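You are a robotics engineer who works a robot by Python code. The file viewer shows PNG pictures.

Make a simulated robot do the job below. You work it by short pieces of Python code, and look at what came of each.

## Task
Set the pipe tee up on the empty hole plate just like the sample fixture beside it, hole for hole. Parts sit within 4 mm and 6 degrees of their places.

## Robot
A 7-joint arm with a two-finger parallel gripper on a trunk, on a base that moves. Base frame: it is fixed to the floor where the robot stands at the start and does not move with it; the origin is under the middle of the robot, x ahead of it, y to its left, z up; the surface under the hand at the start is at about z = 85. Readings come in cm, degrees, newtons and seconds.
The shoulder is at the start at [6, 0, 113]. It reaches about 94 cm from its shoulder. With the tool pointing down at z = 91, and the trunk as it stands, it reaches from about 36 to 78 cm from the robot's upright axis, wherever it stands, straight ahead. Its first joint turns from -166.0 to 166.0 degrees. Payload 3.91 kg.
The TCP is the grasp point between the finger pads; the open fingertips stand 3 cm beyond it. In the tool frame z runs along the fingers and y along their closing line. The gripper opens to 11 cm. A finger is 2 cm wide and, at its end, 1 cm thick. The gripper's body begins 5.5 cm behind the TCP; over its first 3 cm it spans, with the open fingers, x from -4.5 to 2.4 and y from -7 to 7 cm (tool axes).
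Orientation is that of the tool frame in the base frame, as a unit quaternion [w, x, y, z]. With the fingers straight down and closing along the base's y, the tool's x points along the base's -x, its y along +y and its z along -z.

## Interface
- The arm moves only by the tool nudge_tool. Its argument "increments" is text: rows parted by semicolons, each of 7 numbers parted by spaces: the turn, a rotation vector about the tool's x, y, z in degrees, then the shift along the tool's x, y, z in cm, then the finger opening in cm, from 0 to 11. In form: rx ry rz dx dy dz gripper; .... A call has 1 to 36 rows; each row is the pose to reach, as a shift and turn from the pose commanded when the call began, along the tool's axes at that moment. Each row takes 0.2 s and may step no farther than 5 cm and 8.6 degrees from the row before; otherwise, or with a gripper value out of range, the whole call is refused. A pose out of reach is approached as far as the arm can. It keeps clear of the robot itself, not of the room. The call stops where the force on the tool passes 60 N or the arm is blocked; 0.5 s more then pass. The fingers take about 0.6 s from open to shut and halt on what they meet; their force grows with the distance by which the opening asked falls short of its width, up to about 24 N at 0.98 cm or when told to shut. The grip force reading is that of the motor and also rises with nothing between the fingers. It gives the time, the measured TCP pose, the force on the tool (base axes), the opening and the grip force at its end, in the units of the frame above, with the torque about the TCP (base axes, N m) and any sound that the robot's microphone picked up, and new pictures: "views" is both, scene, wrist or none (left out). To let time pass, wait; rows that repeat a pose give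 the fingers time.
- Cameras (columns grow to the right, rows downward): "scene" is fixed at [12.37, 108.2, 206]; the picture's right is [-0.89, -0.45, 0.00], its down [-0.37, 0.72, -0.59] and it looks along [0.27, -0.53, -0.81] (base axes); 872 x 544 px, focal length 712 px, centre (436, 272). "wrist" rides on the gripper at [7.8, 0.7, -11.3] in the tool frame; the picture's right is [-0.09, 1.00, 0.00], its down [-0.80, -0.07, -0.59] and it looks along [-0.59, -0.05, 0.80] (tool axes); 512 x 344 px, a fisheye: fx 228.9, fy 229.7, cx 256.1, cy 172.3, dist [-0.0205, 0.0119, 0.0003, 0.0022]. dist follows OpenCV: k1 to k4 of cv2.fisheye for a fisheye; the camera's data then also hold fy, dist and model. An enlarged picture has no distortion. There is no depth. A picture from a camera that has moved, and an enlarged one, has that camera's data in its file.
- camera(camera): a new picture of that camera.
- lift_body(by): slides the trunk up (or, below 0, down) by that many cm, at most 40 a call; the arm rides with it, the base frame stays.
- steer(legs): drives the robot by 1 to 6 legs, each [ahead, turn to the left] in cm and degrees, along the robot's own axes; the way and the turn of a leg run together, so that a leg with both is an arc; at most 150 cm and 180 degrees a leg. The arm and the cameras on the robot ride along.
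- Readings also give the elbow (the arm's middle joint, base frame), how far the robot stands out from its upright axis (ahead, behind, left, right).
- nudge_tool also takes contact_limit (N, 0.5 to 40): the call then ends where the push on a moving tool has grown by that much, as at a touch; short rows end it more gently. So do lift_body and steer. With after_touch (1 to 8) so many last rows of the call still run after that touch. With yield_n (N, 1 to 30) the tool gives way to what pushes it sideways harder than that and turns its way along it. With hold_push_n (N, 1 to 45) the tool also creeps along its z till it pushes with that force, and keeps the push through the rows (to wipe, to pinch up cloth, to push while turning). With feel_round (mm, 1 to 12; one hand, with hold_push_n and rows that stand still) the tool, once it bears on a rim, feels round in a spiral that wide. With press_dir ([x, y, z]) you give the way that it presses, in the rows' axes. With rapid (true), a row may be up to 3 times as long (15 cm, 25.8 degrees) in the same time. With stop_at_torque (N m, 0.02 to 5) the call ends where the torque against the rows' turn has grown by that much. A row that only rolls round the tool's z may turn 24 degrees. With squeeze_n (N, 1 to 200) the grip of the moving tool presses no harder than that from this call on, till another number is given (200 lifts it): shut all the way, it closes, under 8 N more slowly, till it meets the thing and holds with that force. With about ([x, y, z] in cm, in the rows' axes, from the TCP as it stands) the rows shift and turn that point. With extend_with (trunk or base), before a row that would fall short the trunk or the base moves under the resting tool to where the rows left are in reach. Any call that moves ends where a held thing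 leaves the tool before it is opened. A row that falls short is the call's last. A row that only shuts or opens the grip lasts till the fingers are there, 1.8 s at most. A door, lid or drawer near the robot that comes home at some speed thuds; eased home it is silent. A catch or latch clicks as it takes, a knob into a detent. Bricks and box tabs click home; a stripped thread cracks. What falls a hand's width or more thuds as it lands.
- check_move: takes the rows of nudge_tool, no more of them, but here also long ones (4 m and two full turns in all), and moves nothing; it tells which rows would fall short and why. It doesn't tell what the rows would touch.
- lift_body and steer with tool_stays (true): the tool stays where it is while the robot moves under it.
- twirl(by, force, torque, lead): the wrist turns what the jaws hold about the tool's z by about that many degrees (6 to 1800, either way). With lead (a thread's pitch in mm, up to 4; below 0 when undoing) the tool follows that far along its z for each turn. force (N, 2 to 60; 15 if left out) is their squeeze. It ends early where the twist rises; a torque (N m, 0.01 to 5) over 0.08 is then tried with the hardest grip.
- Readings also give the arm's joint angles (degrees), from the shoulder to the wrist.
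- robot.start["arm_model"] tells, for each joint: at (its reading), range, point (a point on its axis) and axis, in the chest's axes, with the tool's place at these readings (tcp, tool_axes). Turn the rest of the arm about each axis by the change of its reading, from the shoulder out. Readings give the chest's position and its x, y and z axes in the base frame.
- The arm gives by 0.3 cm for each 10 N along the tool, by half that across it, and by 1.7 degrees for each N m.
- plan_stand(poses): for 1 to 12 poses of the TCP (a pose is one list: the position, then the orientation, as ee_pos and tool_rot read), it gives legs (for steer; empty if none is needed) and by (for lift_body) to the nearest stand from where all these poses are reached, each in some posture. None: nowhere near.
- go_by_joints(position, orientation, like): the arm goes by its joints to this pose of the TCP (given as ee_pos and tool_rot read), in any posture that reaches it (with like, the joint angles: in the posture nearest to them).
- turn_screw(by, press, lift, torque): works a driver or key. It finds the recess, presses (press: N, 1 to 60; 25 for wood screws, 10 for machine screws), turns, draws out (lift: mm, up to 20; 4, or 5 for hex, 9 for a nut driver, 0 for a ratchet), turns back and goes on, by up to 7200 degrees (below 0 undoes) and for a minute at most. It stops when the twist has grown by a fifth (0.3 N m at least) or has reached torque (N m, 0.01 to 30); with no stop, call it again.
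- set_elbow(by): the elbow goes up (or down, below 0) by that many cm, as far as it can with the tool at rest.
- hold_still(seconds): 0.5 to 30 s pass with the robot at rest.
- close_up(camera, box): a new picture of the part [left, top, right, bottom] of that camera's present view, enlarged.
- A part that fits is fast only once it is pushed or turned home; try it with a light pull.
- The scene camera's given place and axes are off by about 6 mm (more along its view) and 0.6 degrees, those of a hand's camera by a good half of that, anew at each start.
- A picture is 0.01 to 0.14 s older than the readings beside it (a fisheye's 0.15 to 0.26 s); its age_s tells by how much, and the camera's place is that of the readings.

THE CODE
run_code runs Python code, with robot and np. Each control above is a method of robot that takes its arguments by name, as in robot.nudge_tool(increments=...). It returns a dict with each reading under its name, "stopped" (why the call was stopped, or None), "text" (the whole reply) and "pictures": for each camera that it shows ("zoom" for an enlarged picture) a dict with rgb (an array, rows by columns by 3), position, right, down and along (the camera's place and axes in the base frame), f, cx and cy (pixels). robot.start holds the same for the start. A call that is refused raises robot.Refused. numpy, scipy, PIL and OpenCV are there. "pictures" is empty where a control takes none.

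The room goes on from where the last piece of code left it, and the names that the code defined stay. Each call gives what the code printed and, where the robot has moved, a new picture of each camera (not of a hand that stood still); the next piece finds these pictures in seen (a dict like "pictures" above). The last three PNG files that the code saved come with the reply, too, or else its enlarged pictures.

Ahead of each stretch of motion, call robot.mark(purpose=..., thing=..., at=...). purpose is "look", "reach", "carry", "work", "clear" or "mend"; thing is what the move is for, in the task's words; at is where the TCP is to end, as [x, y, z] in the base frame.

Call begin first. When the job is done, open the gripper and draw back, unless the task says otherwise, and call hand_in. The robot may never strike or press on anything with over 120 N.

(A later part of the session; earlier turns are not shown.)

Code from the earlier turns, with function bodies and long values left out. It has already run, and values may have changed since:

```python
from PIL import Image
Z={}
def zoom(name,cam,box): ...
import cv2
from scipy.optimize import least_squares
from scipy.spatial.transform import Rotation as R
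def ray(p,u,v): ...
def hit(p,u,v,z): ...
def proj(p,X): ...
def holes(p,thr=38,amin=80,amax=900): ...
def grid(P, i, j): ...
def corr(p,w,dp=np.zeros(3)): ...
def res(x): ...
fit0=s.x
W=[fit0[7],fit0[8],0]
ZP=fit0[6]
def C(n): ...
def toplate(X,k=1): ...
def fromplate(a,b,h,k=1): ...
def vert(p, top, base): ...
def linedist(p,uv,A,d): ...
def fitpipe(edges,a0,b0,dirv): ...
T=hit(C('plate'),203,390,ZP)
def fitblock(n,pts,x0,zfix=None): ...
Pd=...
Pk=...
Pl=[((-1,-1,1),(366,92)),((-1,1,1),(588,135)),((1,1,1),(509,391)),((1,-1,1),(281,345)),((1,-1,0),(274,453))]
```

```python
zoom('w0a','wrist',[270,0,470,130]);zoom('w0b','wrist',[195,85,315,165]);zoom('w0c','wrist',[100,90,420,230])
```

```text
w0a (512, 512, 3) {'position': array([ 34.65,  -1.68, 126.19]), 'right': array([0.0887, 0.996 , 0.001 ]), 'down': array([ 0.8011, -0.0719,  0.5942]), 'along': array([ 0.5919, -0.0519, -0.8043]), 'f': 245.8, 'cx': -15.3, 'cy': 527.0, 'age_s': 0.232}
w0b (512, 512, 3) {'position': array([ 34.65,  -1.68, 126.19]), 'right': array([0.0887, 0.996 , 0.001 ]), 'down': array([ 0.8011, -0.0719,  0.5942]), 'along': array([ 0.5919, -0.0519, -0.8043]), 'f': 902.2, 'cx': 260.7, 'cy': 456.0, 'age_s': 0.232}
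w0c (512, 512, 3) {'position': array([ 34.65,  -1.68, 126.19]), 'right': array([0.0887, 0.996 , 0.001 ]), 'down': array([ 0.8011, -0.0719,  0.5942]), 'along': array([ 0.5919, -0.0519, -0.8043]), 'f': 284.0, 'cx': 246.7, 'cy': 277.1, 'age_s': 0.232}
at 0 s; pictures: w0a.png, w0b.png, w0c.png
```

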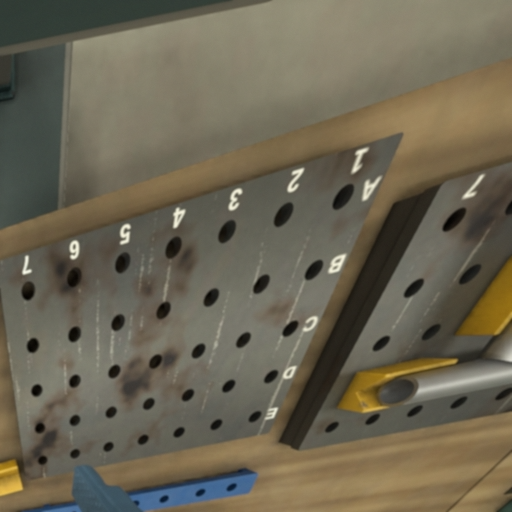

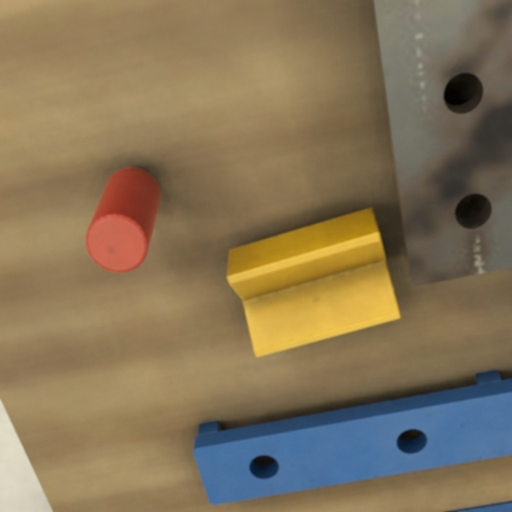

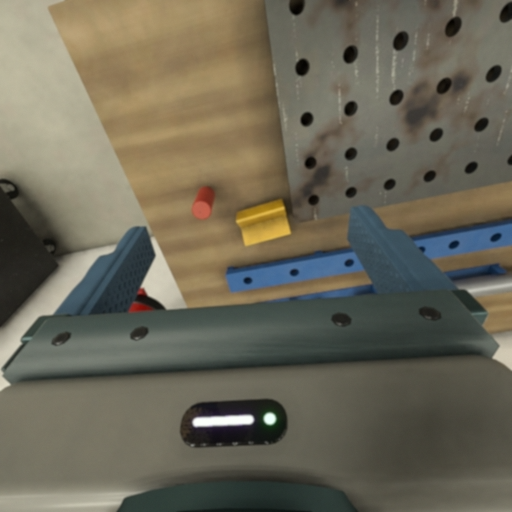

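```python
from scipy import ndimage as ndi
def quat2R(q): return R.from_quat([q[1],q[2],q[3],q[0]]).as_matrix()
cur=dict(robot.start)
def toolpose(r): return np.array(r['ee_pos'],float),quat2R(r['tool_rot'])
# nominal camera in tool frame
p0,R0=toolpose(robot.start);w=robot.start['pictures']['wrist']
CAMR=np.array([[-0.09,1,0],[-0.8,-0.07,-0.59],[-0.59,-0.05,0.8]]).T
print(R0.T@(w['position']-p0),(R0.T@np.stack([w['right'],w['down'],w['along']],1)).T)
# params: 0-3 plate x,y,th,z ; 4-6 sample x,y,th ; 7-12 scene ; 13-18 wrist (in the camera's own axes)
PAR=np.r_[fit0[0:3],fit0[6],fit0[3:6],0,0,0,fit0[7],fit0[8],0,np.zeros(6)]
def cam(p,kind,x=None):
    x=PAR if x is None else x
    if kind=='scene': return corr(p,x[10:13],x[7:10])
    M=np.stack([p['right'],p['down'],p['along']],1)
    return corr(p,M@x[16:19],M@x[13:16])
def holeX(k,i,j,x=None):
    x=PAR if x is None else x
    P=x[0:3] if k==0 else x[4:7]
    xy=grid(P,i,j);return np.array([xy[0],xy[1],x[3]])
def rect(p,c,half,res,e1=(1,0,0),e2=(0,1,0)):
    t=np.arange(-half,half+1e-9,res);A,B=np.meshgrid(t,t,indexing='ij')
    X=np.asarray(c)+A[...,None]*np.array(e1)+B[...,None]*np.array(e2)
    uv=proj(p,X.reshape(-1,3)).reshape(len(t),len(t),2)-0.5
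    ok=(uv[...,0].min()>0)and(uv[...,1].min()>0)and(uv[...,0].max()<p['rgb'].shape[1]-1)and(uv[...,1].max()<p['rgb'].shape[0]-1)
    return cv2.remap(p['rgb'],uv[...,0].astype(np.float32),uv[...,1].astype(np.float32),cv2.INTER_LINEAR),t,ok
def findhole(p,X,half=2.0):
    if (X-p['position'])@p['along']<2: return None
    im,t,ok=rect(p,X,half,0.04)
    if not ok: return None
    g=cv2.GaussianBlur(im.astype(np.float32).mean(2),(0,0),1)
    lo=np.percentile(g,4);hi=np.median(g)
    if hi-lo<25: return None
    l,n=ndi.label(g<lo+(hi-lo)*0.55)
    best=None
    for i in range(1,n+1):
        m=ndi.binary_fill_holes(l==i);a=m.sum()*0.0016
        if 1.5<a<2.6:
            ii,jj=np.nonzero(m);c=np.array([t[ii].mean(),t[jj].mean()])
            ev=np.sqrt(np.linalg.eigvalsh(np.cov(t[ii],t[jj])))
            if ev[1]/ev[0]<1.13 and ev[1]<0.46: best=c
    if best is None: return None
    return X+np.r_[best,0]
OBS=[]
def addholes(p,kind,ks=(0,1),tag=''):
    q=cam(p,kind);n=0;d=[]
    for k in ks:
        for i in range(5):
            for j in range(7):
                X=holeX(k,i,j);Y=findhole(q,X)
                if Y is not None:
                    OBS.append((kind,{a:b for a,b in p.items() if a!='rgb'},k,i,j,proj(q,Y)[0],tag));n+=1;d.append(Y-X)
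    print(tag,'holes',n,np.mean(d,0).round(3) if n else '',np.std(d,0).round(3) if n else '')
def solve():
    global PAR
    def f(x):
        r=[];cache={}
        for kind,p,k,i,j,uv,tag in OBS:
            key=(tag,p['f'],p['cx'],p['cy'])
            if key not in cache: cache[key]=cam(p,kind,x)
            q=cache[key];X=holeX(k,i,j,x)
            r+=list((hit(q,*uv,x[3])-X)[:2]/0.05)
        r+=list(x[7:10]/0.45)+list(x[10:13]/np.radians(0.4))+list(x[13:16]/0.22)+list(x[16:19]/np.radians(0.22))
        return np.array(r)
    s=least_squares(f,PAR,x_scale='jac');PAR=s.x
    sd=np.sqrt(np.diag(np.linalg.inv(s.jac.T@s.jac)))
    print('plate',PAR[[0,1,3]].round(2),np.degrees(PAR[[2,6]]).round(2),'sd',sd[[0,1,3]].round(2),'scene',PAR[7:10].round(2),np.degrees(PAR[10:13]).round(2),'wrist',PAR[13:16].round(2),np.degrees(PAR[16:19]).round(2),'rms',np.std(s.fun[:-12])*0.05)
addholes(Z['plate'],'scene',(0,),'sp');addholes(Z['sample'],'scene',(1,),'ss')
addholes(Z['w0a'],'wrist',(0,1),'w0a');addholes(Z['w0c'],'wrist',(0,),'w0c')
solve()
```

```text
[  7.7989047    0.72180399 -11.29710071] [[-0.08671165  0.99617159 -0.00281676]
 [-0.80243004 -0.07148312 -0.59245309]
 [-0.59039112 -0.04910783  0.8055833 ]]
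sp holes 35 [ 0.001 -0.002  0.   ] [0.004 0.004 0.   ]
ss holes 25 [ 0.002 -0.003  0.   ] [0.003 0.004 0.   ]
w0a holes 42 [-0.255  0.497  0.   ] [0.305 0.204 0.   ]
w0c holes 17 [0.003 0.491 0.   ] [0.123 0.111 0.   ]
plate [26.84 33.26 88.58] [6.88 6.87] sd [0.21 0.2  0.2 ] scene [-0.7  -0.06 -0.09] [0.5  0.36 0.64] wrist [0.03 0.15 0.08] [-0.01 -0.55  0.24] rms 0.010068703218487081
at 0 s; pictures: none, as the robot has not moved
```

```python
def C(n): return cam(Z[n],'wrist' if n.startswith('w') else 'scene')
def tri(lst):
    A=np.zeros((3,3));b=np.zeros(3)
    for n,uv in lst:
        p=C(n);d=ray(p,*uv);M=np.eye(3)-np.outer(d,d);A+=M;b+=M@p['position']
    X=np.linalg.solve(A,b)
    return X,[np.linalg.norm(np.cross(X-C(n)['position'],ray(C(n),*uv))).round(3) for n,uv in lst]
X,e=tri([('m',(422.5,151)),('w0b',(117,243))]);print('pin1 top',X.round(2),e)
print('body bottom',vert(C('m'),np.array([392,365]),X),'peg end',vert(C('m'),np.array([384,432]),X))
for a,b in [((588,135),(227,276)),((509,391),(380,237)),((281,345),(400,318)),((366,92),(256,357))]:
    print(tri([('l',a),('w0b',b)]))
print('table corner',tri([('w0c',(50,7))]+[('plate',((628-436)*1937.2/712.2+221.1,(146-272)*1937.2/712.2+331.8))]))
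```

```text
pin1 top [48.74 -8.93 92.3 ] [np.float64(0.031), np.float64(0.031)]
body bottom (np.float64(-5.447000378051257), array([1.09077266, 0.15856972])) peg end (np.float64(-7.2144258221531885), array([-0.61325657, -0.08915141]))
(array([52.03135812, -5.02320399, 89.16236254]), [np.float64(0.031), np.float64(0.031)])
(array([50.67928245,  1.78987125, 89.23774426]), [np.float64(0.095), np.float64(0.095)])
(array([54.87447813,  2.63224525, 89.10934844]), [np.float64(0.015), np.float64(0.015)])
(array([56.30375583, -4.15982999, 89.10466572]), [np.float64(0.022), np.float64(0.022)])
table corner (array([ 27.87141324, -21.63657495,  85.8789375 ]), [np.float64(0.085), np.float64(0.085)])
at 0 s; pictures: none, as the robot has not moved
```

```python
ZP=PAR[3]
def toplate(X,k=0):
    P=PAR[0:3] if k==0 else PAR[4:7];c,s=np.cos(P[2]),np.sin(P[2]);d=np.asarray(X)[:2]-P[:2]
    return np.array([d@[c,s],d@[s,-c],X[2]-PAR[3]])
def fromplate(a,b,h,k=0): return holeX(k,a/5,b/5)+[0,0,h]
for n,P,x0 in [('d',Pd,[75,60,87,1.5]),('k',Pk,[75,25,87,.8]),('l',Pl,[50,0,87,1.5])]: print(n,fitblock(n,P,x0,86.22))
print('pin2',hit(C('n'),417,140,92.3).round(2))
S=cam(robot.start['pictures']['scene'],'scene')
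for nm,uv,z in [('table',(628,146),85),('table',(513,543),85),('table far',(381,84),85),('table far',(154,438),85),('base',(597,297),25),('base',(548,410),25),('base',(715,492),25),('platform',(677,155),97),('platform',(620,280),97),('platform',(778,335),97),('post',(375,97),85)]:
    print(nm,hit(S,*uv,z).round(1))
zoom('p','scene',[520,270,760,530]);zoom('q','scene',[590,90,860,400]);zoom('r','scene',[360,122,420,172])
```

```text
d (array([77.51, 63.17, 87.  ]), np.float64(112.9), array([ 0.2,  0.3,  0.6, -0.3,  1.1,  0.8, -0.4, -0.3, -0.3,  1. , -0.7,
        0. , -0.6, -1.6]))
k (array([76.75, 31.14, 85.16]), np.float64(61.7), array([-0.9, -0.9,  2.7,  1.6, -0.1, -0.4, -2. ,  1. , -1.2, -0.7,  1.5,
       -0.7]))
l (array([ 53.47,  -1.2 , 105.81]), np.float64(102.0), array([ 0.2, -0.6, -0. , -0.1, -0.4, -0.1,  0.8,  0.2, -0.6,  0.7]))
pin2 [77.92 15.83 92.3 ]
table [ 28.1 -22.5  85. ]
table [15.  74.1 85. ]
table far [ 91.6 -14.4  85. ]
table far [79.2 87.3 85. ]
base [ 23.5 -20.9  25. ]
base [22.5 20.5 25. ]
base [-24.   21.7  25. ]
platform [ 16.3 -11.8  97. ]
platform [16.3 24.8 97. ]
platform [-12.4  23.2  97. ]
post [90.4 -9.4 85. ]
p (544, 872, 3) {'position': array([ 12.37, 108.2 , 206.  ]), 'right': array([-0.891 , -0.4539,  0.    ]), 'down': array([-0.3666,  0.7197, -0.5896]), 'along': array([ 0.2676, -0.5254, -0.8077]), 'f': 1490.2, 'cx': 9.2, 'cy': 4.2, 'age_s': 0.094}
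q (544, 872, 3) {'position': array([ 12.37, 108.2 , 206.  ]), 'right': array([-0.891 , -0.4539,  0.    ]), 'down': array([-0.3666,  0.7197, -0.5896]), 'along': array([ 0.2676, -0.5254, -0.8077]), 'f': 1249.8, 'cx': 106.9, 'cy': 319.4, 'age_s': 0.094}
r (544, 872, 3) {'position': array([ 12.37, 108.2 , 206.  ]), 'right': array([-0.891 , -0.4539,  0.    ]), 'down': array([-0.3666,  0.7197, -0.5896]), 'along': array([ 0.2676, -0.5254, -0.8077]), 'f': 7748.9, 'cx': 936.5, 'cy': 1632.0, 'age_s': 0.094}
at 0 s; pictures: p.png, q.png, r.png
```

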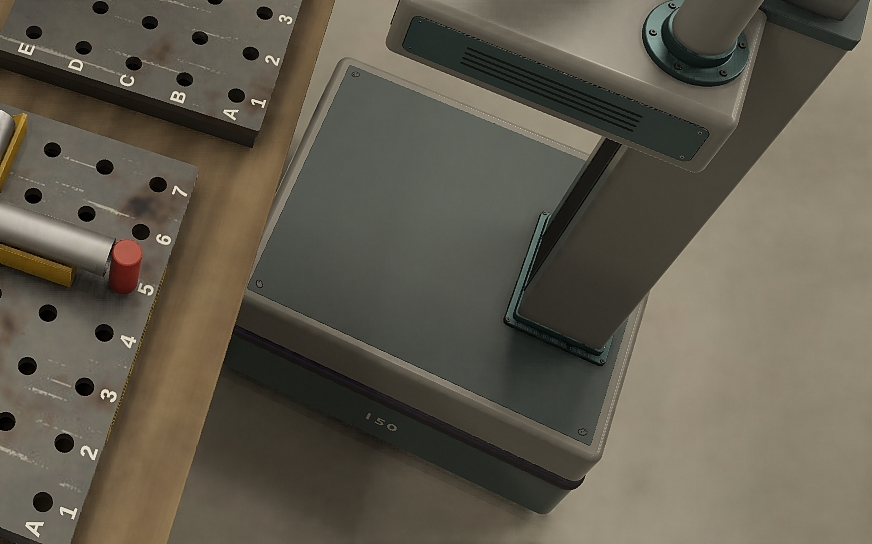

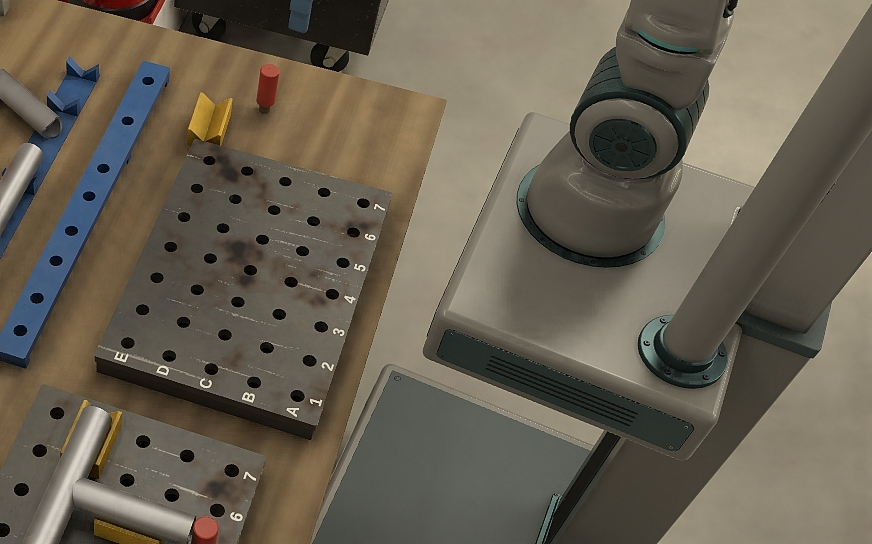

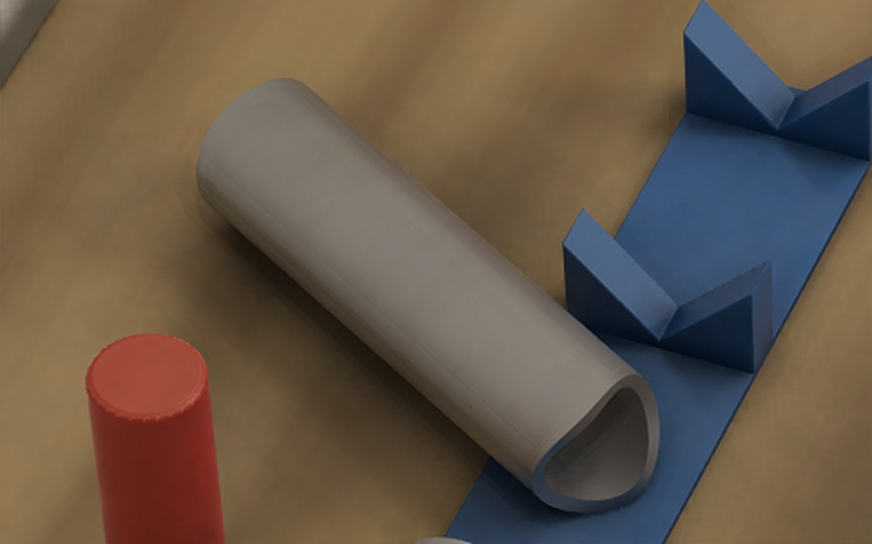

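```python
from scipy.spatial import cKDTree
RP=1.68
def pframe(yaw,pitch):
    d=np.array([np.cos(yaw)*np.cos(pitch),np.sin(yaw)*np.cos(pitch),np.sin(pitch)])
    s=np.array([-np.sin(yaw),np.cos(yaw),0]);return d,s,np.cross(d,s)
PH=np.linspace(0,2*np.pi,721)
def curves(x):
    # x: flat end centre(3), yaw, pitch, roll, L (to the saddle bottom), depth, shape, ri
    A=x[:3];d,s,u=pframe(x[3],x[4]);ring=np.cos(PH)[:,None]*s+np.sin(PH)[:,None]*u
    q=np.sin(PH-x[5])**2
    ax=x[6]+x[7]*(q+x[8]*q*(q-1))
    return dict(flat=A+RP*ring,out=A+RP*ring+ax[:,None]*d,inn=A+x[9]*ring+ax[:,None]*d,flatin=A+x[9]*ring)
def cdist(p,Xs,pts):
    uv=proj(p,Xs);_,i=cKDTree(uv).query(pts);i=np.clip(i,1,len(uv)-2)
    t=uv[i+1]-uv[i-1];t/=np.linalg.norm(t,axis=1)[:,None];e=np.array(pts)-uv[i]
    return e[:,0]*t[:,1]-e[:,1]*t[:,0]
def piperes(x,data):
    cv=curves(x);d,_,_=pframe(x[3],x[4]);r=[]
    for n,kind,pts in data:
        p=C(n);sc=np.linalg.norm(p['position']-x[:3])/p['f']
        if kind=='side': r+=[abs(linedist(p,uv,x[:3],d))-RP for uv in pts]
        else: r+=list(cdist(p,cv[kind],pts)*sc)
    return np.array(r)
dS=[('o','out',[(478,222),(497,235),(509,265),(511,300),(504,340),(488,372),(455,391),(420,396),(385,390),(360,373),(352,352),(360,328),(385,300),(420,270),(450,240)]),
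('o','inn',[(473,239),(490,255),(497,295),(493,335),(475,365),(440,380),(405,380),(375,367),(367,348),(378,322),(405,298),(435,270),(455,248)]),
('o','side',[(233,1),(430,173),(5,63),(300,327)]),('r','side',[(330,103),(560,305),(230,222),(490,457)]),
('r','flat',[(285,78),(255,85),(222,110),(202,145),(197,175)])]
def fs(x): return np.r_[piperes(x,dS)/0.02,(x[2]-85-RP)/0.05,(x[4]-0.025)/0.02,x[8]/1]
s=least_squares(fs,[80,3,86.7,np.radians(165),0.02,0.8,12,0.7,0,1.38]);xs=s.x
print(xs.round(2),np.degrees(xs[3:6]).round(1),np.std(s.fun))
def overlay(n,lines,name,scale=1):
    p=C(n);im=cv2.resize(p['rgb'],None,fx=scale,fy=scale,interpolation=cv2.INTER_CUBIC).copy()
    for L in lines: cv2.polylines(im,[((proj(p,L)*scale-.5)*16).astype(np.int32)],False,(0,255,0),1,cv2.LINE_AA,4)
    Image.fromarray(im).save(name+'.png')
overlay('r',curves(xs).values(),'ov1')
# the sample's branch
dB=[('g','out',[(305,188),(275,195),(250,215),(238,245),(237,290),(243,345)]),('h','flat',[(402,152),(385,185),(365,235),(348,290),(338,340)]),
('h','side',[(5,17),(398,149),(335,349),(215,307)]),('g','side',[(865,378),(400,221),(270,392),(370,428)])]
def fb(y):
    x=np.r_[fromplate(y[0],20,3.57,1),PAR[6],0,y[1],y[2],xs[7:]];return piperes(x,dB)/0.02
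s=least_squares(fb,[1.3,0,12]);print(s.x,np.degrees(s.x[1]),np.std(s.fun))
xb=np.r_[fromplate(s.x[0],20,3.57,1),PAR[6],0,s.x[1],s.x[2],xs[7:]]
overlay('g',curves(xb).values(),'ov2')
# the sample's run
dR=[('i','flat',[(277,212),(295,198),(440,248),(470,280),(480,298),(460,308)])]
s=least_squares(lambda y:piperes(np.r_[fromplate(15,y[0],3.57,1),PAR[6]-np.pi/2,0,0,28,0,0,1.38],dR),[1.3]);print('run start',s.x,s.fun.round(2))
dR=[('j','flat',[(285,113),(320,101),(370,110),(420,135),(450,167)])]
s=least_squares(lambda y:piperes(np.r_[fromplate(15,y[0],3.57,1),PAR[6]-np.pi/2,0,0,28,0,0,1.38],dR),[29]);print('run end',s.x,s.fun.round(2))
```

```text
[ 8.259e+01  4.220e+00  8.675e+01  2.750e+00  6.000e-02 -1.568e+01
 -8.014e+01  6.442e+01 -5.250e+00  1.450e+00] [ 157.4    3.5 -898.1] 5.673311569681991
[  1.41628894   0.58597483 -14.59452617] 33.57388477922229 6.958763980415942
run start [1.27609571] [-0.02  0.    0.02 -0.05  0.01 -0.01]
run end [29.29582424] [-0.04 -0.    0.01  0.02 -0.01]
at 0 s; pictures: ov1.png, ov2.png
```

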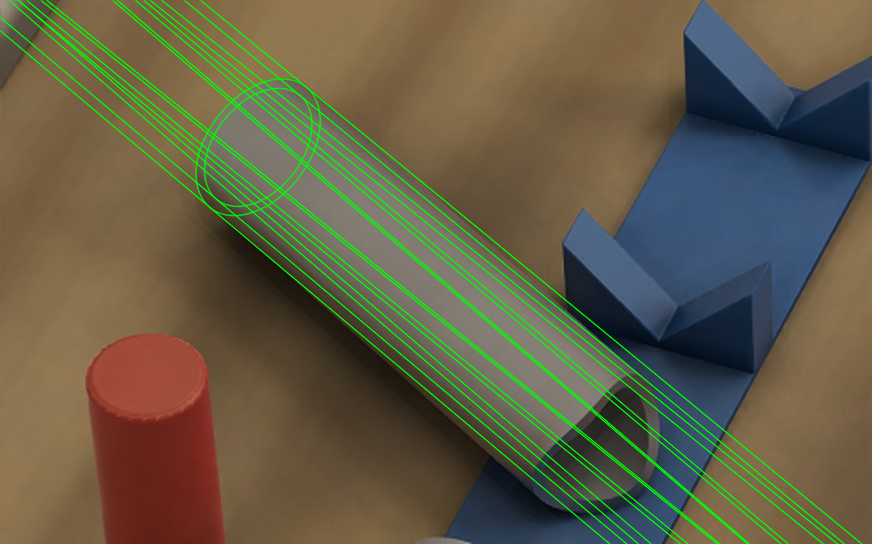

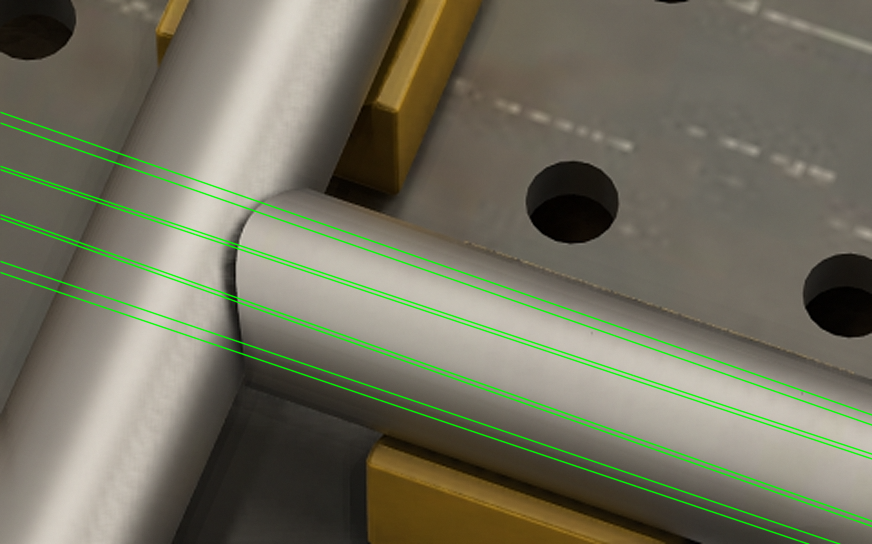

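```python
out=[]
for r0 in np.radians(np.arange(0,180,20)):
    s=least_squares(fs,[82.6,4.2,86.7,np.radians(157.4),0.03,r0,11.8,0.7,0,1.38],bounds=([80,0,86,2.5,-.1,-2,11,.3,-1,1.2],[85,8,87.5,3,.15,5,13,1.8,1,1.5]))
    out.append((s.cost,s.x))
out.sort(key=lambda t:t[0])
for c,x in out[:4]:print(round(c,1),x.round(2),np.degrees(x[3:6]).round(1))
xs=out[0][1]
overlay('o',curves(xs).values(),'ov1')
s=least_squares(fb,[1.3,0,12],bounds=([0,-1.6,11],[3,1.6,13]));print(s.x,np.degrees(s.x[1]),np.std(s.fun))
xb=np.r_[fromplate(s.x[0],20,3.57,1),PAR[6],0,s.x[1],s.x[2],xs[7:]]
overlay('g',curves(xb).values(),'ov2')
```

```text
17.2 [8.266e+01 4.090e+00 8.669e+01 2.740e+00 3.000e-02 3.700e-01 1.201e+01
 6.000e-01 4.400e-01 1.370e+00] [156.8   2.   21. ]
17.2 [8.266e+01 4.090e+00 8.669e+01 2.740e+00 3.000e-02 3.510e+00 1.201e+01
 6.000e-01 4.400e-01 1.370e+00] [156.8   2.  201. ]
17.2 [8.266e+01 4.090e+00 8.669e+01 2.740e+00 3.000e-02 3.700e-01 1.201e+01
 6.000e-01 4.400e-01 1.370e+00] [156.8   2.   21. ]
17.2 [8.266e+01 4.090e+00 8.669e+01 2.740e+00 3.000e-02 3.700e-01 1.201e+01
 6.000e-01 4.400e-01 1.370e+00] [156.8   2.   21. ]
[ 1.41701909 -0.01632593 11.91667525] -0.9354068804032012 0.7691240952604786
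at 0 s; pictures: ov1.png, ov2.png
```

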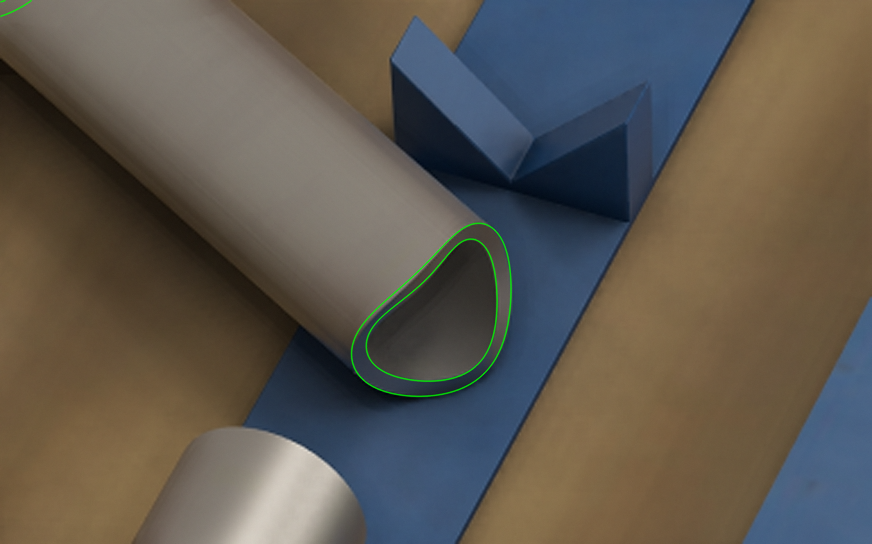

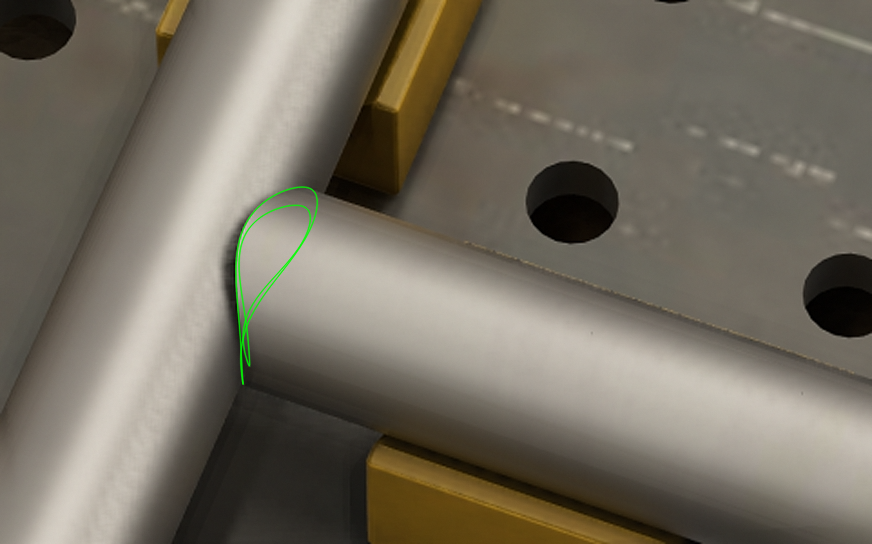

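```python
np.set_printoptions(suppress=True,linewidth=160)
dL=[('c','flat',[(374,440),(382,427),(400,424),(430,437),(447,458),(443,473),(425,478),(395,467)]),('c','side',[(390,408),(615,5),(460,448),(700,10)]),('n','side',[(700,340),(600,505),(850,440),(797,540)])]
def fl(y): return np.r_[piperes(np.r_[y,0,0,28,0,0,1.38],dL)/0.02,(y[2]-88)/2]
s=least_squares(fl,[68,45,88,np.radians(-83)]);xl=s.x;print(xl.round(2),np.degrees(xl[3]),np.std(s.fun))
def fl2(y):
    x=np.r_[y,0,0,28.02,0,0,1.38];cv=curves(x)
    return np.r_[piperes(x,dL+[('n','out',[(715,325),(745,319),(790,329),(830,360),(853,395)])])/0.02]
s=least_squares(fl2,xl);xl=s.x;print(xl.round(2),np.degrees(xl[3]),np.std(s.fun))
T=hit(C('q'),445,312,96.93);print('platform',T,vert(C('q'),np.array([430,358]),T))
def Rdown(yaw,tiltaxis=None,tilt=0):
    a=np.radians(yaw);x=np.array([np.cos(a),np.sin(a),0]);z=np.array([0,0,-1.]);M=np.stack([x,np.cross(z,x),z],1)
    if tiltaxis is not None: M=M@R.from_rotvec(np.radians(tilt)*np.array(tiltaxis,float)).as_matrix()
    return M
def R2q(M): q=R.from_matrix(M).as_quat();return [float(q[3]),float(q[0]),float(q[1]),float(q[2])]
def pose(p,M): return [float(v) for v in p]+R2q(M)
TH=np.degrees(PAR[2])
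PS=dict(pin1=pose([48.74,-8.93,91],Rdown(180)),b1=pose([53.5,-1.2,89.8],Rdown(102)),b2=pose([76.75,31.1,89.8],Rdown(241.7)),b3=pose([77.5,63.2,89.8],Rdown(113)),pin2=pose([77.9,15.8,91],Rdown(190)),
 D1=pose(fromplate(15,0,4.5),Rdown(180)),D23=pose(fromplate(15,7.5,3.6),Rdown(97)),D67=pose(fromplate(15,27.5,3.6),Rdown(97)),BC=pose(fromplate(7.5,20,3.6),Rdown(187)),A5=pose(fromplate(0,20,4.5),Rdown(187)))
for k,v in PS.items():
    r=robot.plan_stand(poses=[v]);print(k,np.round(v[:3],1),r['text'])
print(robot.plan_stand(poses=list(PS.values()))['text'])
```

```text
[67.49 42.87 88.88 -1.45] -83.06570173329891 3.0151369679621607
[68.18 42.08 87.45 -1.45] -83.06262316683217 2.7821971260421723
platform [15.81269329 21.33932209 96.93      ] (np.float64(-8.750824349798606), array([-2.1159356 , -0.80136561]))
pin1 [48.7 -8.9 91. ] legs: []
by: 0.0
b1 [53.5 -1.2 89.8] legs: []
by: 0.0
b2 [76.8 31.1 89.8] legs: [[0.0, 33.7], [27.04, 0.0], [0.0, -33.7]]
by: -20.0
b3 [77.5 63.2 89.8] legs: [[0.0, 59.0], [43.73, 0.0], [0.0, -44.0]]
by: -20.0
pin2 [77.9 15.8 91. ] legs: [[0.0, 33.7], [27.04, 0.0], [0.0, -33.7]]
by: -20.0
D1 [41.7 35.1 93.1] legs: []
by: 0.0
D23 [42.6 27.6 92.2] legs: []
by: 0.0
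D67 [45.   7.8 92.2] legs: []
by: 0.0
BC [36.7 14.3 92.2] legs: []
by: 0.0
A5 [29.2 13.4 93.1] legs: []
by: -10.0
legs: [[0.0, 68.2], [40.39, 0.0], [0.0, -68.2]]
by: -20.0
at 0 s; pictures: scene, wrist
```

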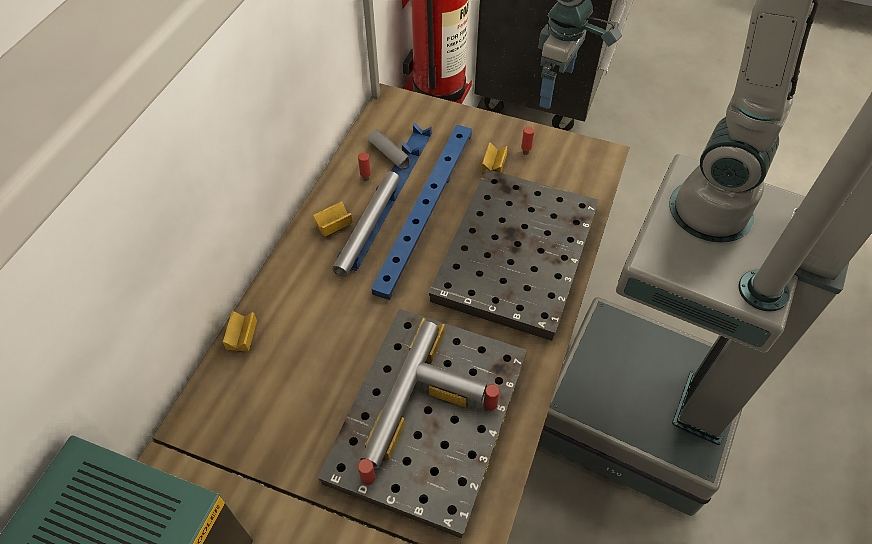

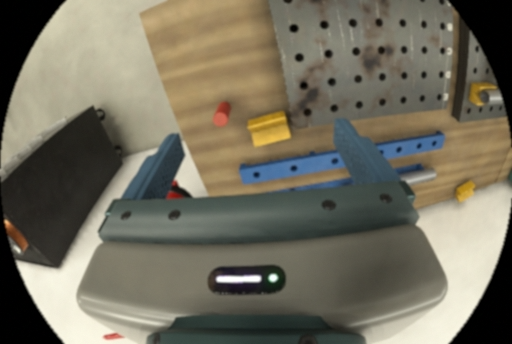

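```python
zoom('s','scene',[500,0,680,115]);zoom('w0d','wrist',[100,105,210,215]);zoom('w0e','wrist',[315,105,425,215])
nrm=np.array([np.cos(np.radians(7.3)),np.sin(np.radians(7.3)),0])
for uv in [(381,84),(154,438),(250,288)]: print(hit(S,*uv,85)@nrm)
def hitplane(p,uv,n,d):
    r=ray(p,*uv);return p['position']+r*(d-p['position']@n)/(r@n)
for uv in [(0,75),(130,0),(0,268),(243,0),(0,250)]: print(uv,hitplane(S,uv,nrm,89.7).round(1))
```

```text
s (544, 872, 3) {'position': array([ 12.37, 108.2 , 206.  ]), 'right': array([-0.891 , -0.4539,  0.    ]), 'down': array([-0.3666,  0.7197, -0.5896]), 'along': array([ 0.2676, -0.5254, -0.8077]), 'f': 3369.1, 'cx': -292.5, 'cy': 1286.7, 'age_s': 0.094}
w0d (512, 512, 3) {'position': array([ 34.65,  -1.68, 126.19]), 'right': array([0.0887, 0.996 , 0.001 ]), 'down': array([ 0.8011, -0.0719,  0.5942]), 'along': array([ 0.5919, -0.0519, -0.8043]), 'f': 790.9, 'cx': 673.8, 'cy': 310.9, 'age_s': 0.232}
w0e (512, 512, 3) {'position': array([ 34.65,  -1.68, 126.19]), 'right': array([0.0887, 0.996 , 0.001 ]), 'down': array([ 0.8011, -0.0719,  0.5942]), 'along': array([ 0.5919, -0.0519, -0.8043]), 'f': 738.2, 'cx': -194.7, 'cy': 309.1, 'age_s': 0.232}
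88.97584260535709
89.6791958444855
89.47705647422134
(0, 75) [ 80.7  75.6 156.5]
(130, 0) [ 83.4  54.6 152.3]
(0, 268) [ 79.1  88.6 138.6]
(243, 0) [ 86.3  32.1 138.2]
(0, 250) [ 79.3  87.3 140.4]
at 0 s; pictures: s.png, w0d.png, w0e.png
```

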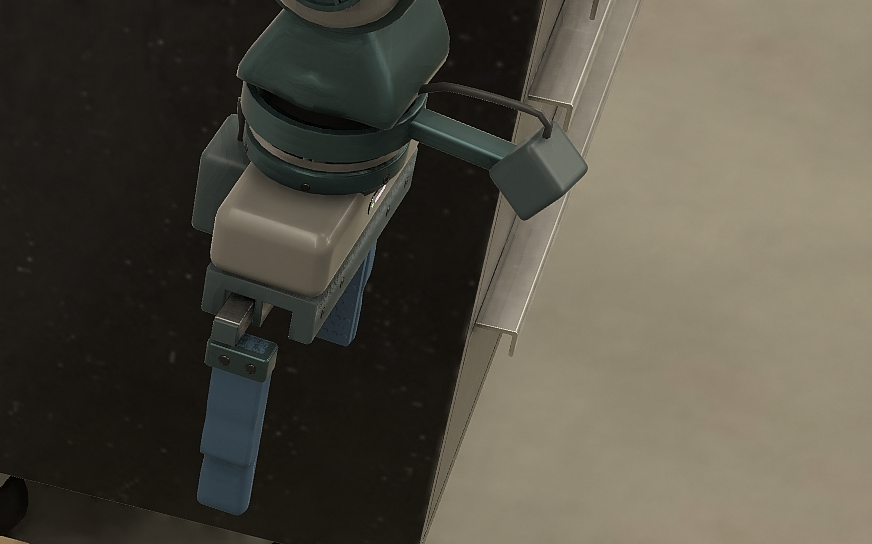

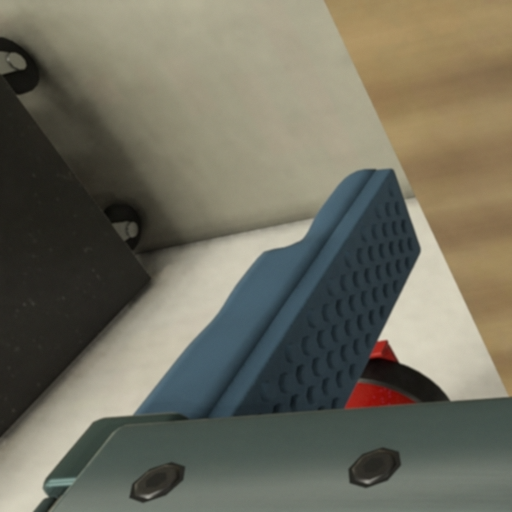

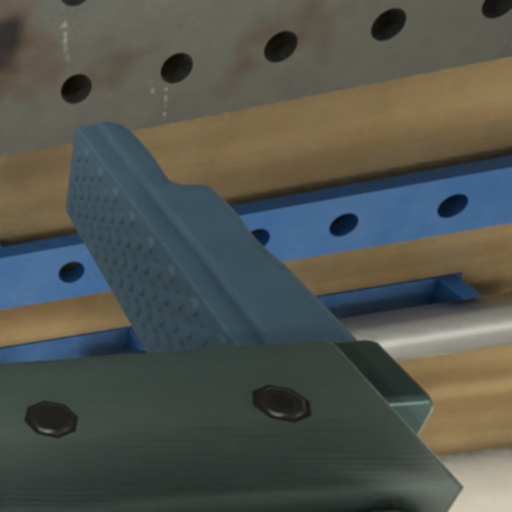

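```python
for n,uv,y in [('w0d',(393,170),-5.49),('w0d',(421,252),-5.49),('w0e',(76,127),5.49),('w0e',(67,208),5.49)]:
    for p in (Z[n],C(n)):
        o=R0.T@(p['position']-p0);d=R0.T@ray(p,*uv);print((o+d*(y-o[1])/d[1]).round(2),(o+d*(3-o[2])/d[2]).round(2),end=' | ')
    print()
CMD=[p0.copy(),R0.copy(),11.0]
def rowstr(P,M,g,base=None):
    b=CMD if base is None else base
    rv=np.degrees(R.from_matrix(b[1].T@M).as_rotvec());d=b[1].T@(np.asarray(P)-b[0])
    return ' '.join('%.3f'%v for v in [*rv,*d,g])
def chk(lst):
    return robot.check_move(increments='; '.join(rowstr(P,M,5) for P,M in lst))['text']
for r in [77,78,79,80]: print(r,chk([([r,0,89.8],Rdown(180))]))
for r in [36,34,32,30]: print(r,chk([([r,0,93.1],Rdown(180))]))
```

```text
[ 1.16 -5.49  3.23] [ 1.27 -5.39  3.  ] | [ 1.18 -5.49  2.9 ] [ 1.14 -5.53  3.  ] | 
[-0.83 -5.49  3.29] [-0.65 -5.37  3.  ] | [-0.75 -5.49  2.92] [-0.79 -5.52  3.  ] | 
[1.74 5.49 2.28] [1.42 5.74 3.  ] | [1.39 5.49 2.62] [1.21 5.62 3.  ] | 
[0.03 5.49 2.16] [-0.45  5.79  3.  ] | [-0.39  5.49  2.54] [-0.66  5.65  3.  ] | 
77 every row is in reach
78 every row is in reach
79 every row is in reach
80 would fall short: row 1 (row 1: the arm is stretched; short by 0.8 cm and 0.0 degrees; no clear posture reaches the last pose from here; it does with the base 10.0 cm ahead and 0.0 to the left; it does with the tool turned by [21.0, -21.0, 0.0] degrees about the base axes; with extend_with the robot looks for a place from which the rows are in reach)
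36 every row is in reach
34 every row is in reach
32 would fall short: row 1 (row 1: joint 4 at its end (1 is at the shoulder); short by 4.2 cm and 0.0 degrees; the last pose is in reach with the trunk moved by -15.0 cm; with extend_with the robot looks for a place from which the rows are in reach)
30 would fall short: row 1 (row 1: joint 4 at its end (1 is at the shoulder); short by 6.8 cm and 0.0 degrees; the last pose is in reach with the trunk moved by -15.0 cm; with extend_with the robot looks for a place from which the rows are in reach)
at 0 s; pictures: scene, wrist
```

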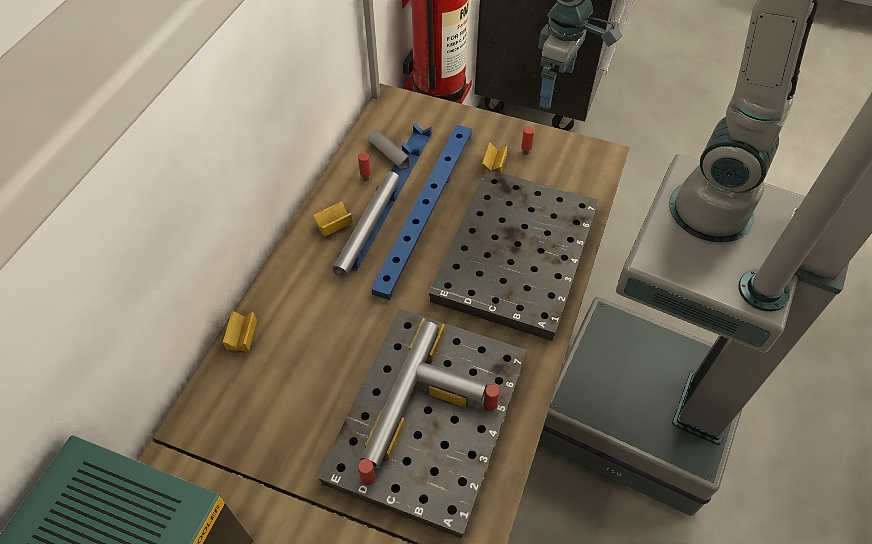

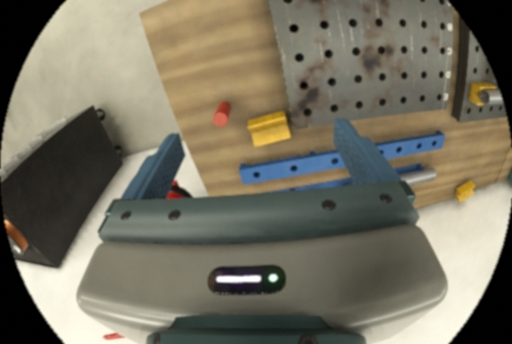

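```python
from scipy.spatial.transform import Slerp
def upd(r):
    global cur
    cur=r;CMD[0],CMD[1]=toolpose(r)
    print('t',r['clock'],'p',r['ee_pos'],'rot',np.round(r['tool_rot'],4),'F',r['force'],'M',r['moment'],'w',r['grip_width'],r['finger_force'],'J',r['joint angles'],'chest',r['chest position'],'stopped',r['stopped'])
    return r
def mkpath(wps,v=4.0,w=7.5,blend=4.0):
    Ps=[CMD[0]]+[np.array(a[0],float) for a in wps];Ms=[CMD[1]]+[a[1] for a in wps];Gs=[CMD[2]]+[a[2] for a in wps]
    K=len(wps);u=np.linspace(0,K,300*K+1)
    P=np.stack([np.interp(u,range(K+1),[p[i] for p in Ps]) for i in range(3)],1)
    for k in range(1,K):
        l0=np.linalg.norm(Ps[k]-Ps[k-1]);l1=np.linalg.norm(Ps[k+1]-Ps[k])
        if min(l0,l1)<1e-3: continue
        f0=min(.5,blend/l0);f1=min(.5,blend/l1)
        A=Ps[k]+f0*(Ps[k-1]-Ps[k]);B=Ps[k]+f1*(Ps[k+1]-Ps[k])
        m=(u>=k-f0)&(u<=k+f1);t=np.interp(u[m],[k-f0,k,k+f1],[0,.5,1])[:,None]
        P[m]=(1-t)**2*A+2*t*(1-t)*Ps[k]+t**2*B
    sl=Slerp(range(K+1),R.from_matrix(Ms));Rr=sl(u)
    ds=np.maximum(np.linalg.norm(np.diff(P,axis=0),axis=1)/v,np.degrees((Rr[:-1].inv()*Rr[1:]).magnitude())/w)+1e-7
    sc=np.r_[0,np.cumsum(ds)];Tt=sc[-1]
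    n=int(np.ceil(Tt+1.6)) if Tt>1.2 else 2
    sp=np.minimum(np.minimum((np.arange(n)+1)/2.2,(n-np.arange(n))/3.0),1)
    while Tt/sp.sum()>1: n+=1;sp=np.minimum(np.minimum((np.arange(n)+1)/2.2,(n-np.arange(n))/3.0),1)
    uu=np.clip(np.interp(np.cumsum(sp)/sp.sum()*Tt,sc,u),0,K)
    return [(np.array([np.interp(a,u,P[:,i]) for i in range(3)]),sl([a]).as_matrix()[0],float(np.interp(a,range(K+1),Gs))) for a in uu]
def rows(pl): return '; '.join(rowstr(*a) for a in pl)
def run(pl,**kw):
    r=robot.nudge_tool(increments=rows(pl),**kw);CMD[2]=pl[-1][2];return upd(r)
def go(wps,v=4.0,w=7.5,blend=4.0,check=True,**kw):
    pl=mkpath(wps,v,w,blend)
    assert len(pl)<=36,len(pl)
    if check:
        t=robot.check_move(increments=rows(pl))['text']
        if 'every row is in reach' not in t: print(t);raise RuntimeError('reach')
    return run(pl,**kw)
UP=np.array([0,0,1.])
B1=np.array([53.47,-1.2,86.22]);MB1=Rdown(102)
tgt=B1+UP*(3.55+6)
robot.mark(purpose='reach',thing='V block',at=(B1+UP*3.55).tolist())
go([(tgt+UP*5,MB1,7),(tgt,MB1,7)])
zoom('w1a','wrist',[196,90,316,210]);zoom('w1b','wrist',[110,0,400,150])
addholes(Z['w1b'],'wrist',(0,),'w1b')
```

```text
t 3.5 p [53.44, -0.97, 95.71] rot [-0.002  0.628  0.778  0.   ] F [0.1, -1.3, 0.1] M [0.01, 0.01, 0.02] w 7.02 0.0 J [-6.4, 34.0, -9.7, 110.9, 9.5, 36.1, 68.5] chest [0.08, -0.03, 112.92] stopped None
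w1a (512, 512, 3) {'position': array([ 52.61,   6.82, 107.03]), 'right': array([ 0.9924,  0.1227, -0.0035]), 'down': array([ 0.101 , -0.7994,  0.5922]), 'along': array([ 0.0699, -0.588 , -0.8058]), 'f': 908.6, 'cx': 256.4, 'cy': 353.8, 'age_s': 0.232}
w1b (512, 512, 3) {'position': array([ 52.61,   6.82, 107.03]), 'right': array([ 0.9924,  0.1227, -0.0035]), 'down': array([ 0.101 , -0.7994,  0.5922]), 'along': array([ 0.0699, -0.588 , -0.8058]), 'f': 261.6, 'cx': 258.7, 'cy': 420.7, 'age_s': 0.232}
w1b holes 4 [0.138 0.177 0.   ] [0.011 0.004 0.   ]
at 3 s; pictures: scene, wrist, w1a.png, w1b.png
```

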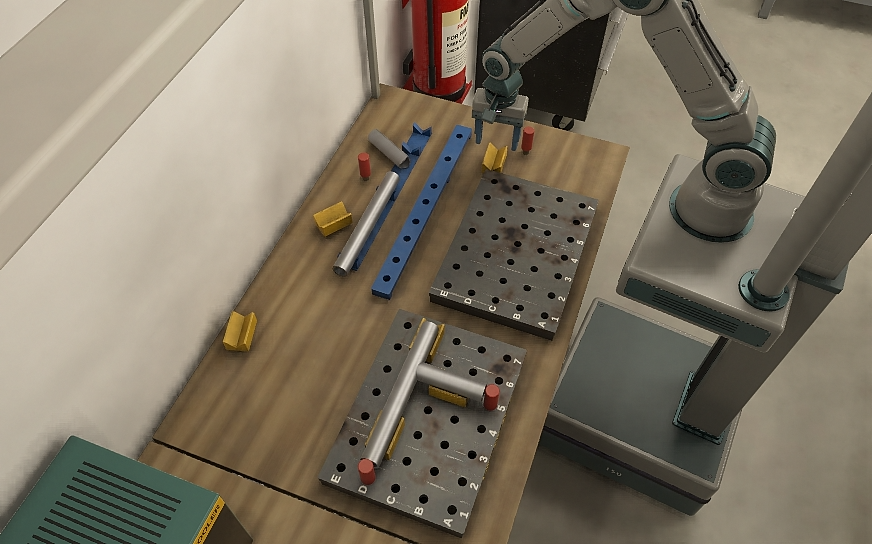

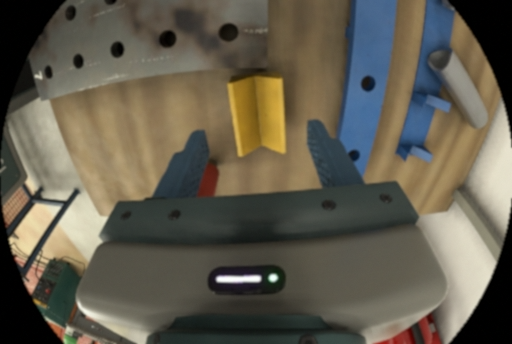

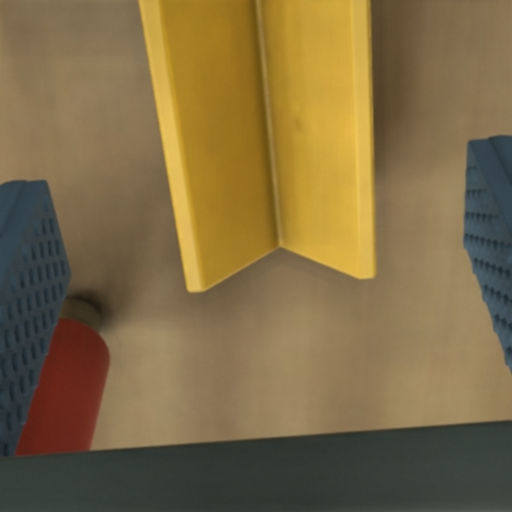

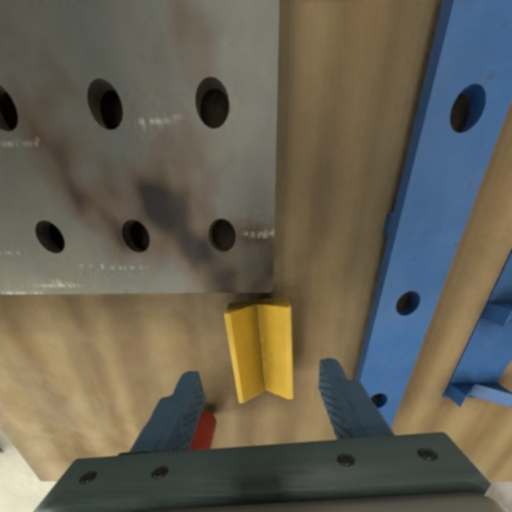

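```python
zoom('w1c','wrist',[205,60,310,165]);zoom('w1d','wrist',[30,0,200,110]);zoom('w1e','wrist',[410,30,505,145])
addholes(Z['w1d'],'wrist',(0,),'w1d');solve()
HL,HW,HH,HV,HR=3.48,2.18,2.93,1.19,1.8
prof=[(-HW,0),(HW,0),(HW,HH),(HR,HH),(0,HV),(-HR,HH),(-HW,HH)]
BV=np.array([(s*HL,y,z) for s in(-1,1) for y,z in prof])
BE=[(i,(i+1)%7) for i in range(7)]+[(7+i,7+(i+1)%7) for i in range(7)]+[(i,i+7) for i in range(7)]
BF=[list(range(7)),list(range(7,14))]+[[i,(i+1)%7,(i+1)%7+7,i+7] for i in range(7)]
def yellowness(im):
    a=im.astype(np.float32)+4;return cv2.GaussianBlur((a[...,0]+a[...,1])/2/a[...,2],(0,0),0.8)
def blockX(x,V=BV): return x[:3]+V@R.from_euler('zyx',x[3:6][[0,1,2]]).as_matrix().T if False else x[:3]+V@(R.from_rotvec([0,0,x[3]])*R.from_rotvec([x[4],x[5],0])).as_matrix().T
def blockedges(n,x,rng):
    p=C(n);im=p['rgb'].astype(np.float32);H,Wd=im.shape[:2];uv=proj(p,blockX(x))
    m=np.zeros((H,Wd),np.uint8)
    for f in BF: cv2.fillPoly(m,[((uv[f]-.5)*16).astype(np.int32)],1,8,4)
    Y=(im[...,0]+im[...,1])/2-im[...,2];Y=Y/((im[...,0]+im[...,1])/2+10);out=[]
    for i,j in BE:
        L=np.linalg.norm(uv[j]-uv[i])
        if L<15: continue
        t=(uv[j]-uv[i])/L;nn=np.array([t[1],-t[0]])
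        for a in np.linspace(.15,.85,int(min(12,max(3,L/12)))):
            Xl=BV[i]*(1-a)+BV[j]*a;c=proj(p,blockX(x,Xl[None]))[0]
            if not(rng+2<c[0]<Wd-rng-2 and rng+2<c[1]<H-rng-2): continue
            g=lambda q:m[int(q[1]),int(q[0])]
            if g(c+2.5*nn)==g(c-2.5*nn): continue
            no=nn if g(c-2.5*nn) else -nn
            ts=np.arange(-rng,rng+.01,.5);q=c+ts[:,None]*no-.5
            pr=ndi.map_coordinates(Y,[q[:,1],q[:,0]],order=1);d=-ndi.gaussian_filter1d(pr,2.5,order=1)
            k=np.argmax(d)
            if k<6 or k>len(ts)-7: continue
            ki,ko=max(k-8,0),min(k+8,len(ts)-1)
            if pr[ki]<0.5 or pr[ki]-pr[ko]<0.12 or pr[ko]<-0.08: continue
            out.append((n,Xl,c+ts[k]*no,no))
    return out
def fitB(ns,x0,sig=(5,5,5,1,.003,.003),rngs=(22,12,8),show=True):
    x=np.array(x0,float);x0=x.copy()
    for rng in rngs:
        E=sum([blockedges(n,x,rng) for n in ns],[]);cs={n:C(n) for n in ns}
        def f(x):
            r=[((proj(cs[n],blockX(x,Xl[None]))[0]-q)@no)*np.linalg.norm(cs[n]['position']-x[:3])/cs[n]['f']/0.02 for n,Xl,q,no in E]
            return np.r_[r,(x-x0)/np.array(sig)]
        s=least_squares(f,x,loss='soft_l1');x=s.x
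    print('block',x[:3].round(2),np.degrees(x[3:]).round(2),'n',len(E),'med',np.median(abs(s.fun[:-6])).round(2)*0.02)
    if show:
        V=blockX(x);overlay(ns[0],[V[[i,j]] for i,j in BE],'ovb')
    return x
xb1=fitB(['w1c'],np.r_[B1,np.radians(102),0,0])
xb1=fitB(['w1c','l','w0b'],xb1)
```

```text
w1c (512, 512, 3) {'position': array([ 52.61,   6.82, 107.03]), 'right': array([ 0.9924,  0.1227, -0.0035]), 'down': array([ 0.101 , -0.7994,  0.5922]), 'along': array([ 0.0699, -0.588 , -0.8058]), 'f': 995.2, 'cx': 248.8, 'cy': 543.6, 'age_s': 0.232}
w1d (512, 512, 3) {'position': array([ 52.61,   6.82, 107.03]), 'right': array([ 0.9924,  0.1227, -0.0035]), 'down': array([ 0.101 , -0.7994,  0.5922]), 'along': array([ 0.0699, -0.588 , -0.8058]), 'f': 271.3, 'cx': 581.6, 'cy': 581.6, 'age_s': 0.232}
w1e (512, 512, 3) {'position': array([ 52.61,   6.82, 107.03]), 'right': array([ 0.9924,  0.1227, -0.0035]), 'down': array([ 0.101 , -0.7994,  0.5922]), 'along': array([ 0.0699, -0.588 , -0.8058]), 'f': 255.8, 'cx': -36.8, 'cy': 548.5, 'age_s': 0.232}
w1d holes 7 [0.121 0.164 0.   ] [0.025 0.012 0.   ]
plate [26.99 33.24 88.59] [6.93 6.92] sd [0.11 0.06 0.2 ] scene [-0.61 -0.08 -0.07] [0.49 0.36 0.68] wrist [0.02 0.28 0.19] [-0.02 -0.51  0.22] rms 0.010615050454122987
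block [53.63 -1.14 86.3 ] [102.     0.14  -0.68] n 60 med 0.022000000000000002
block [53.59 -1.13 86.3 ] [101.88   0.74  -0.82] n 178 med 0.0122
at 3 s; pictures: w1d.png, w1e.png, ovb.png
```

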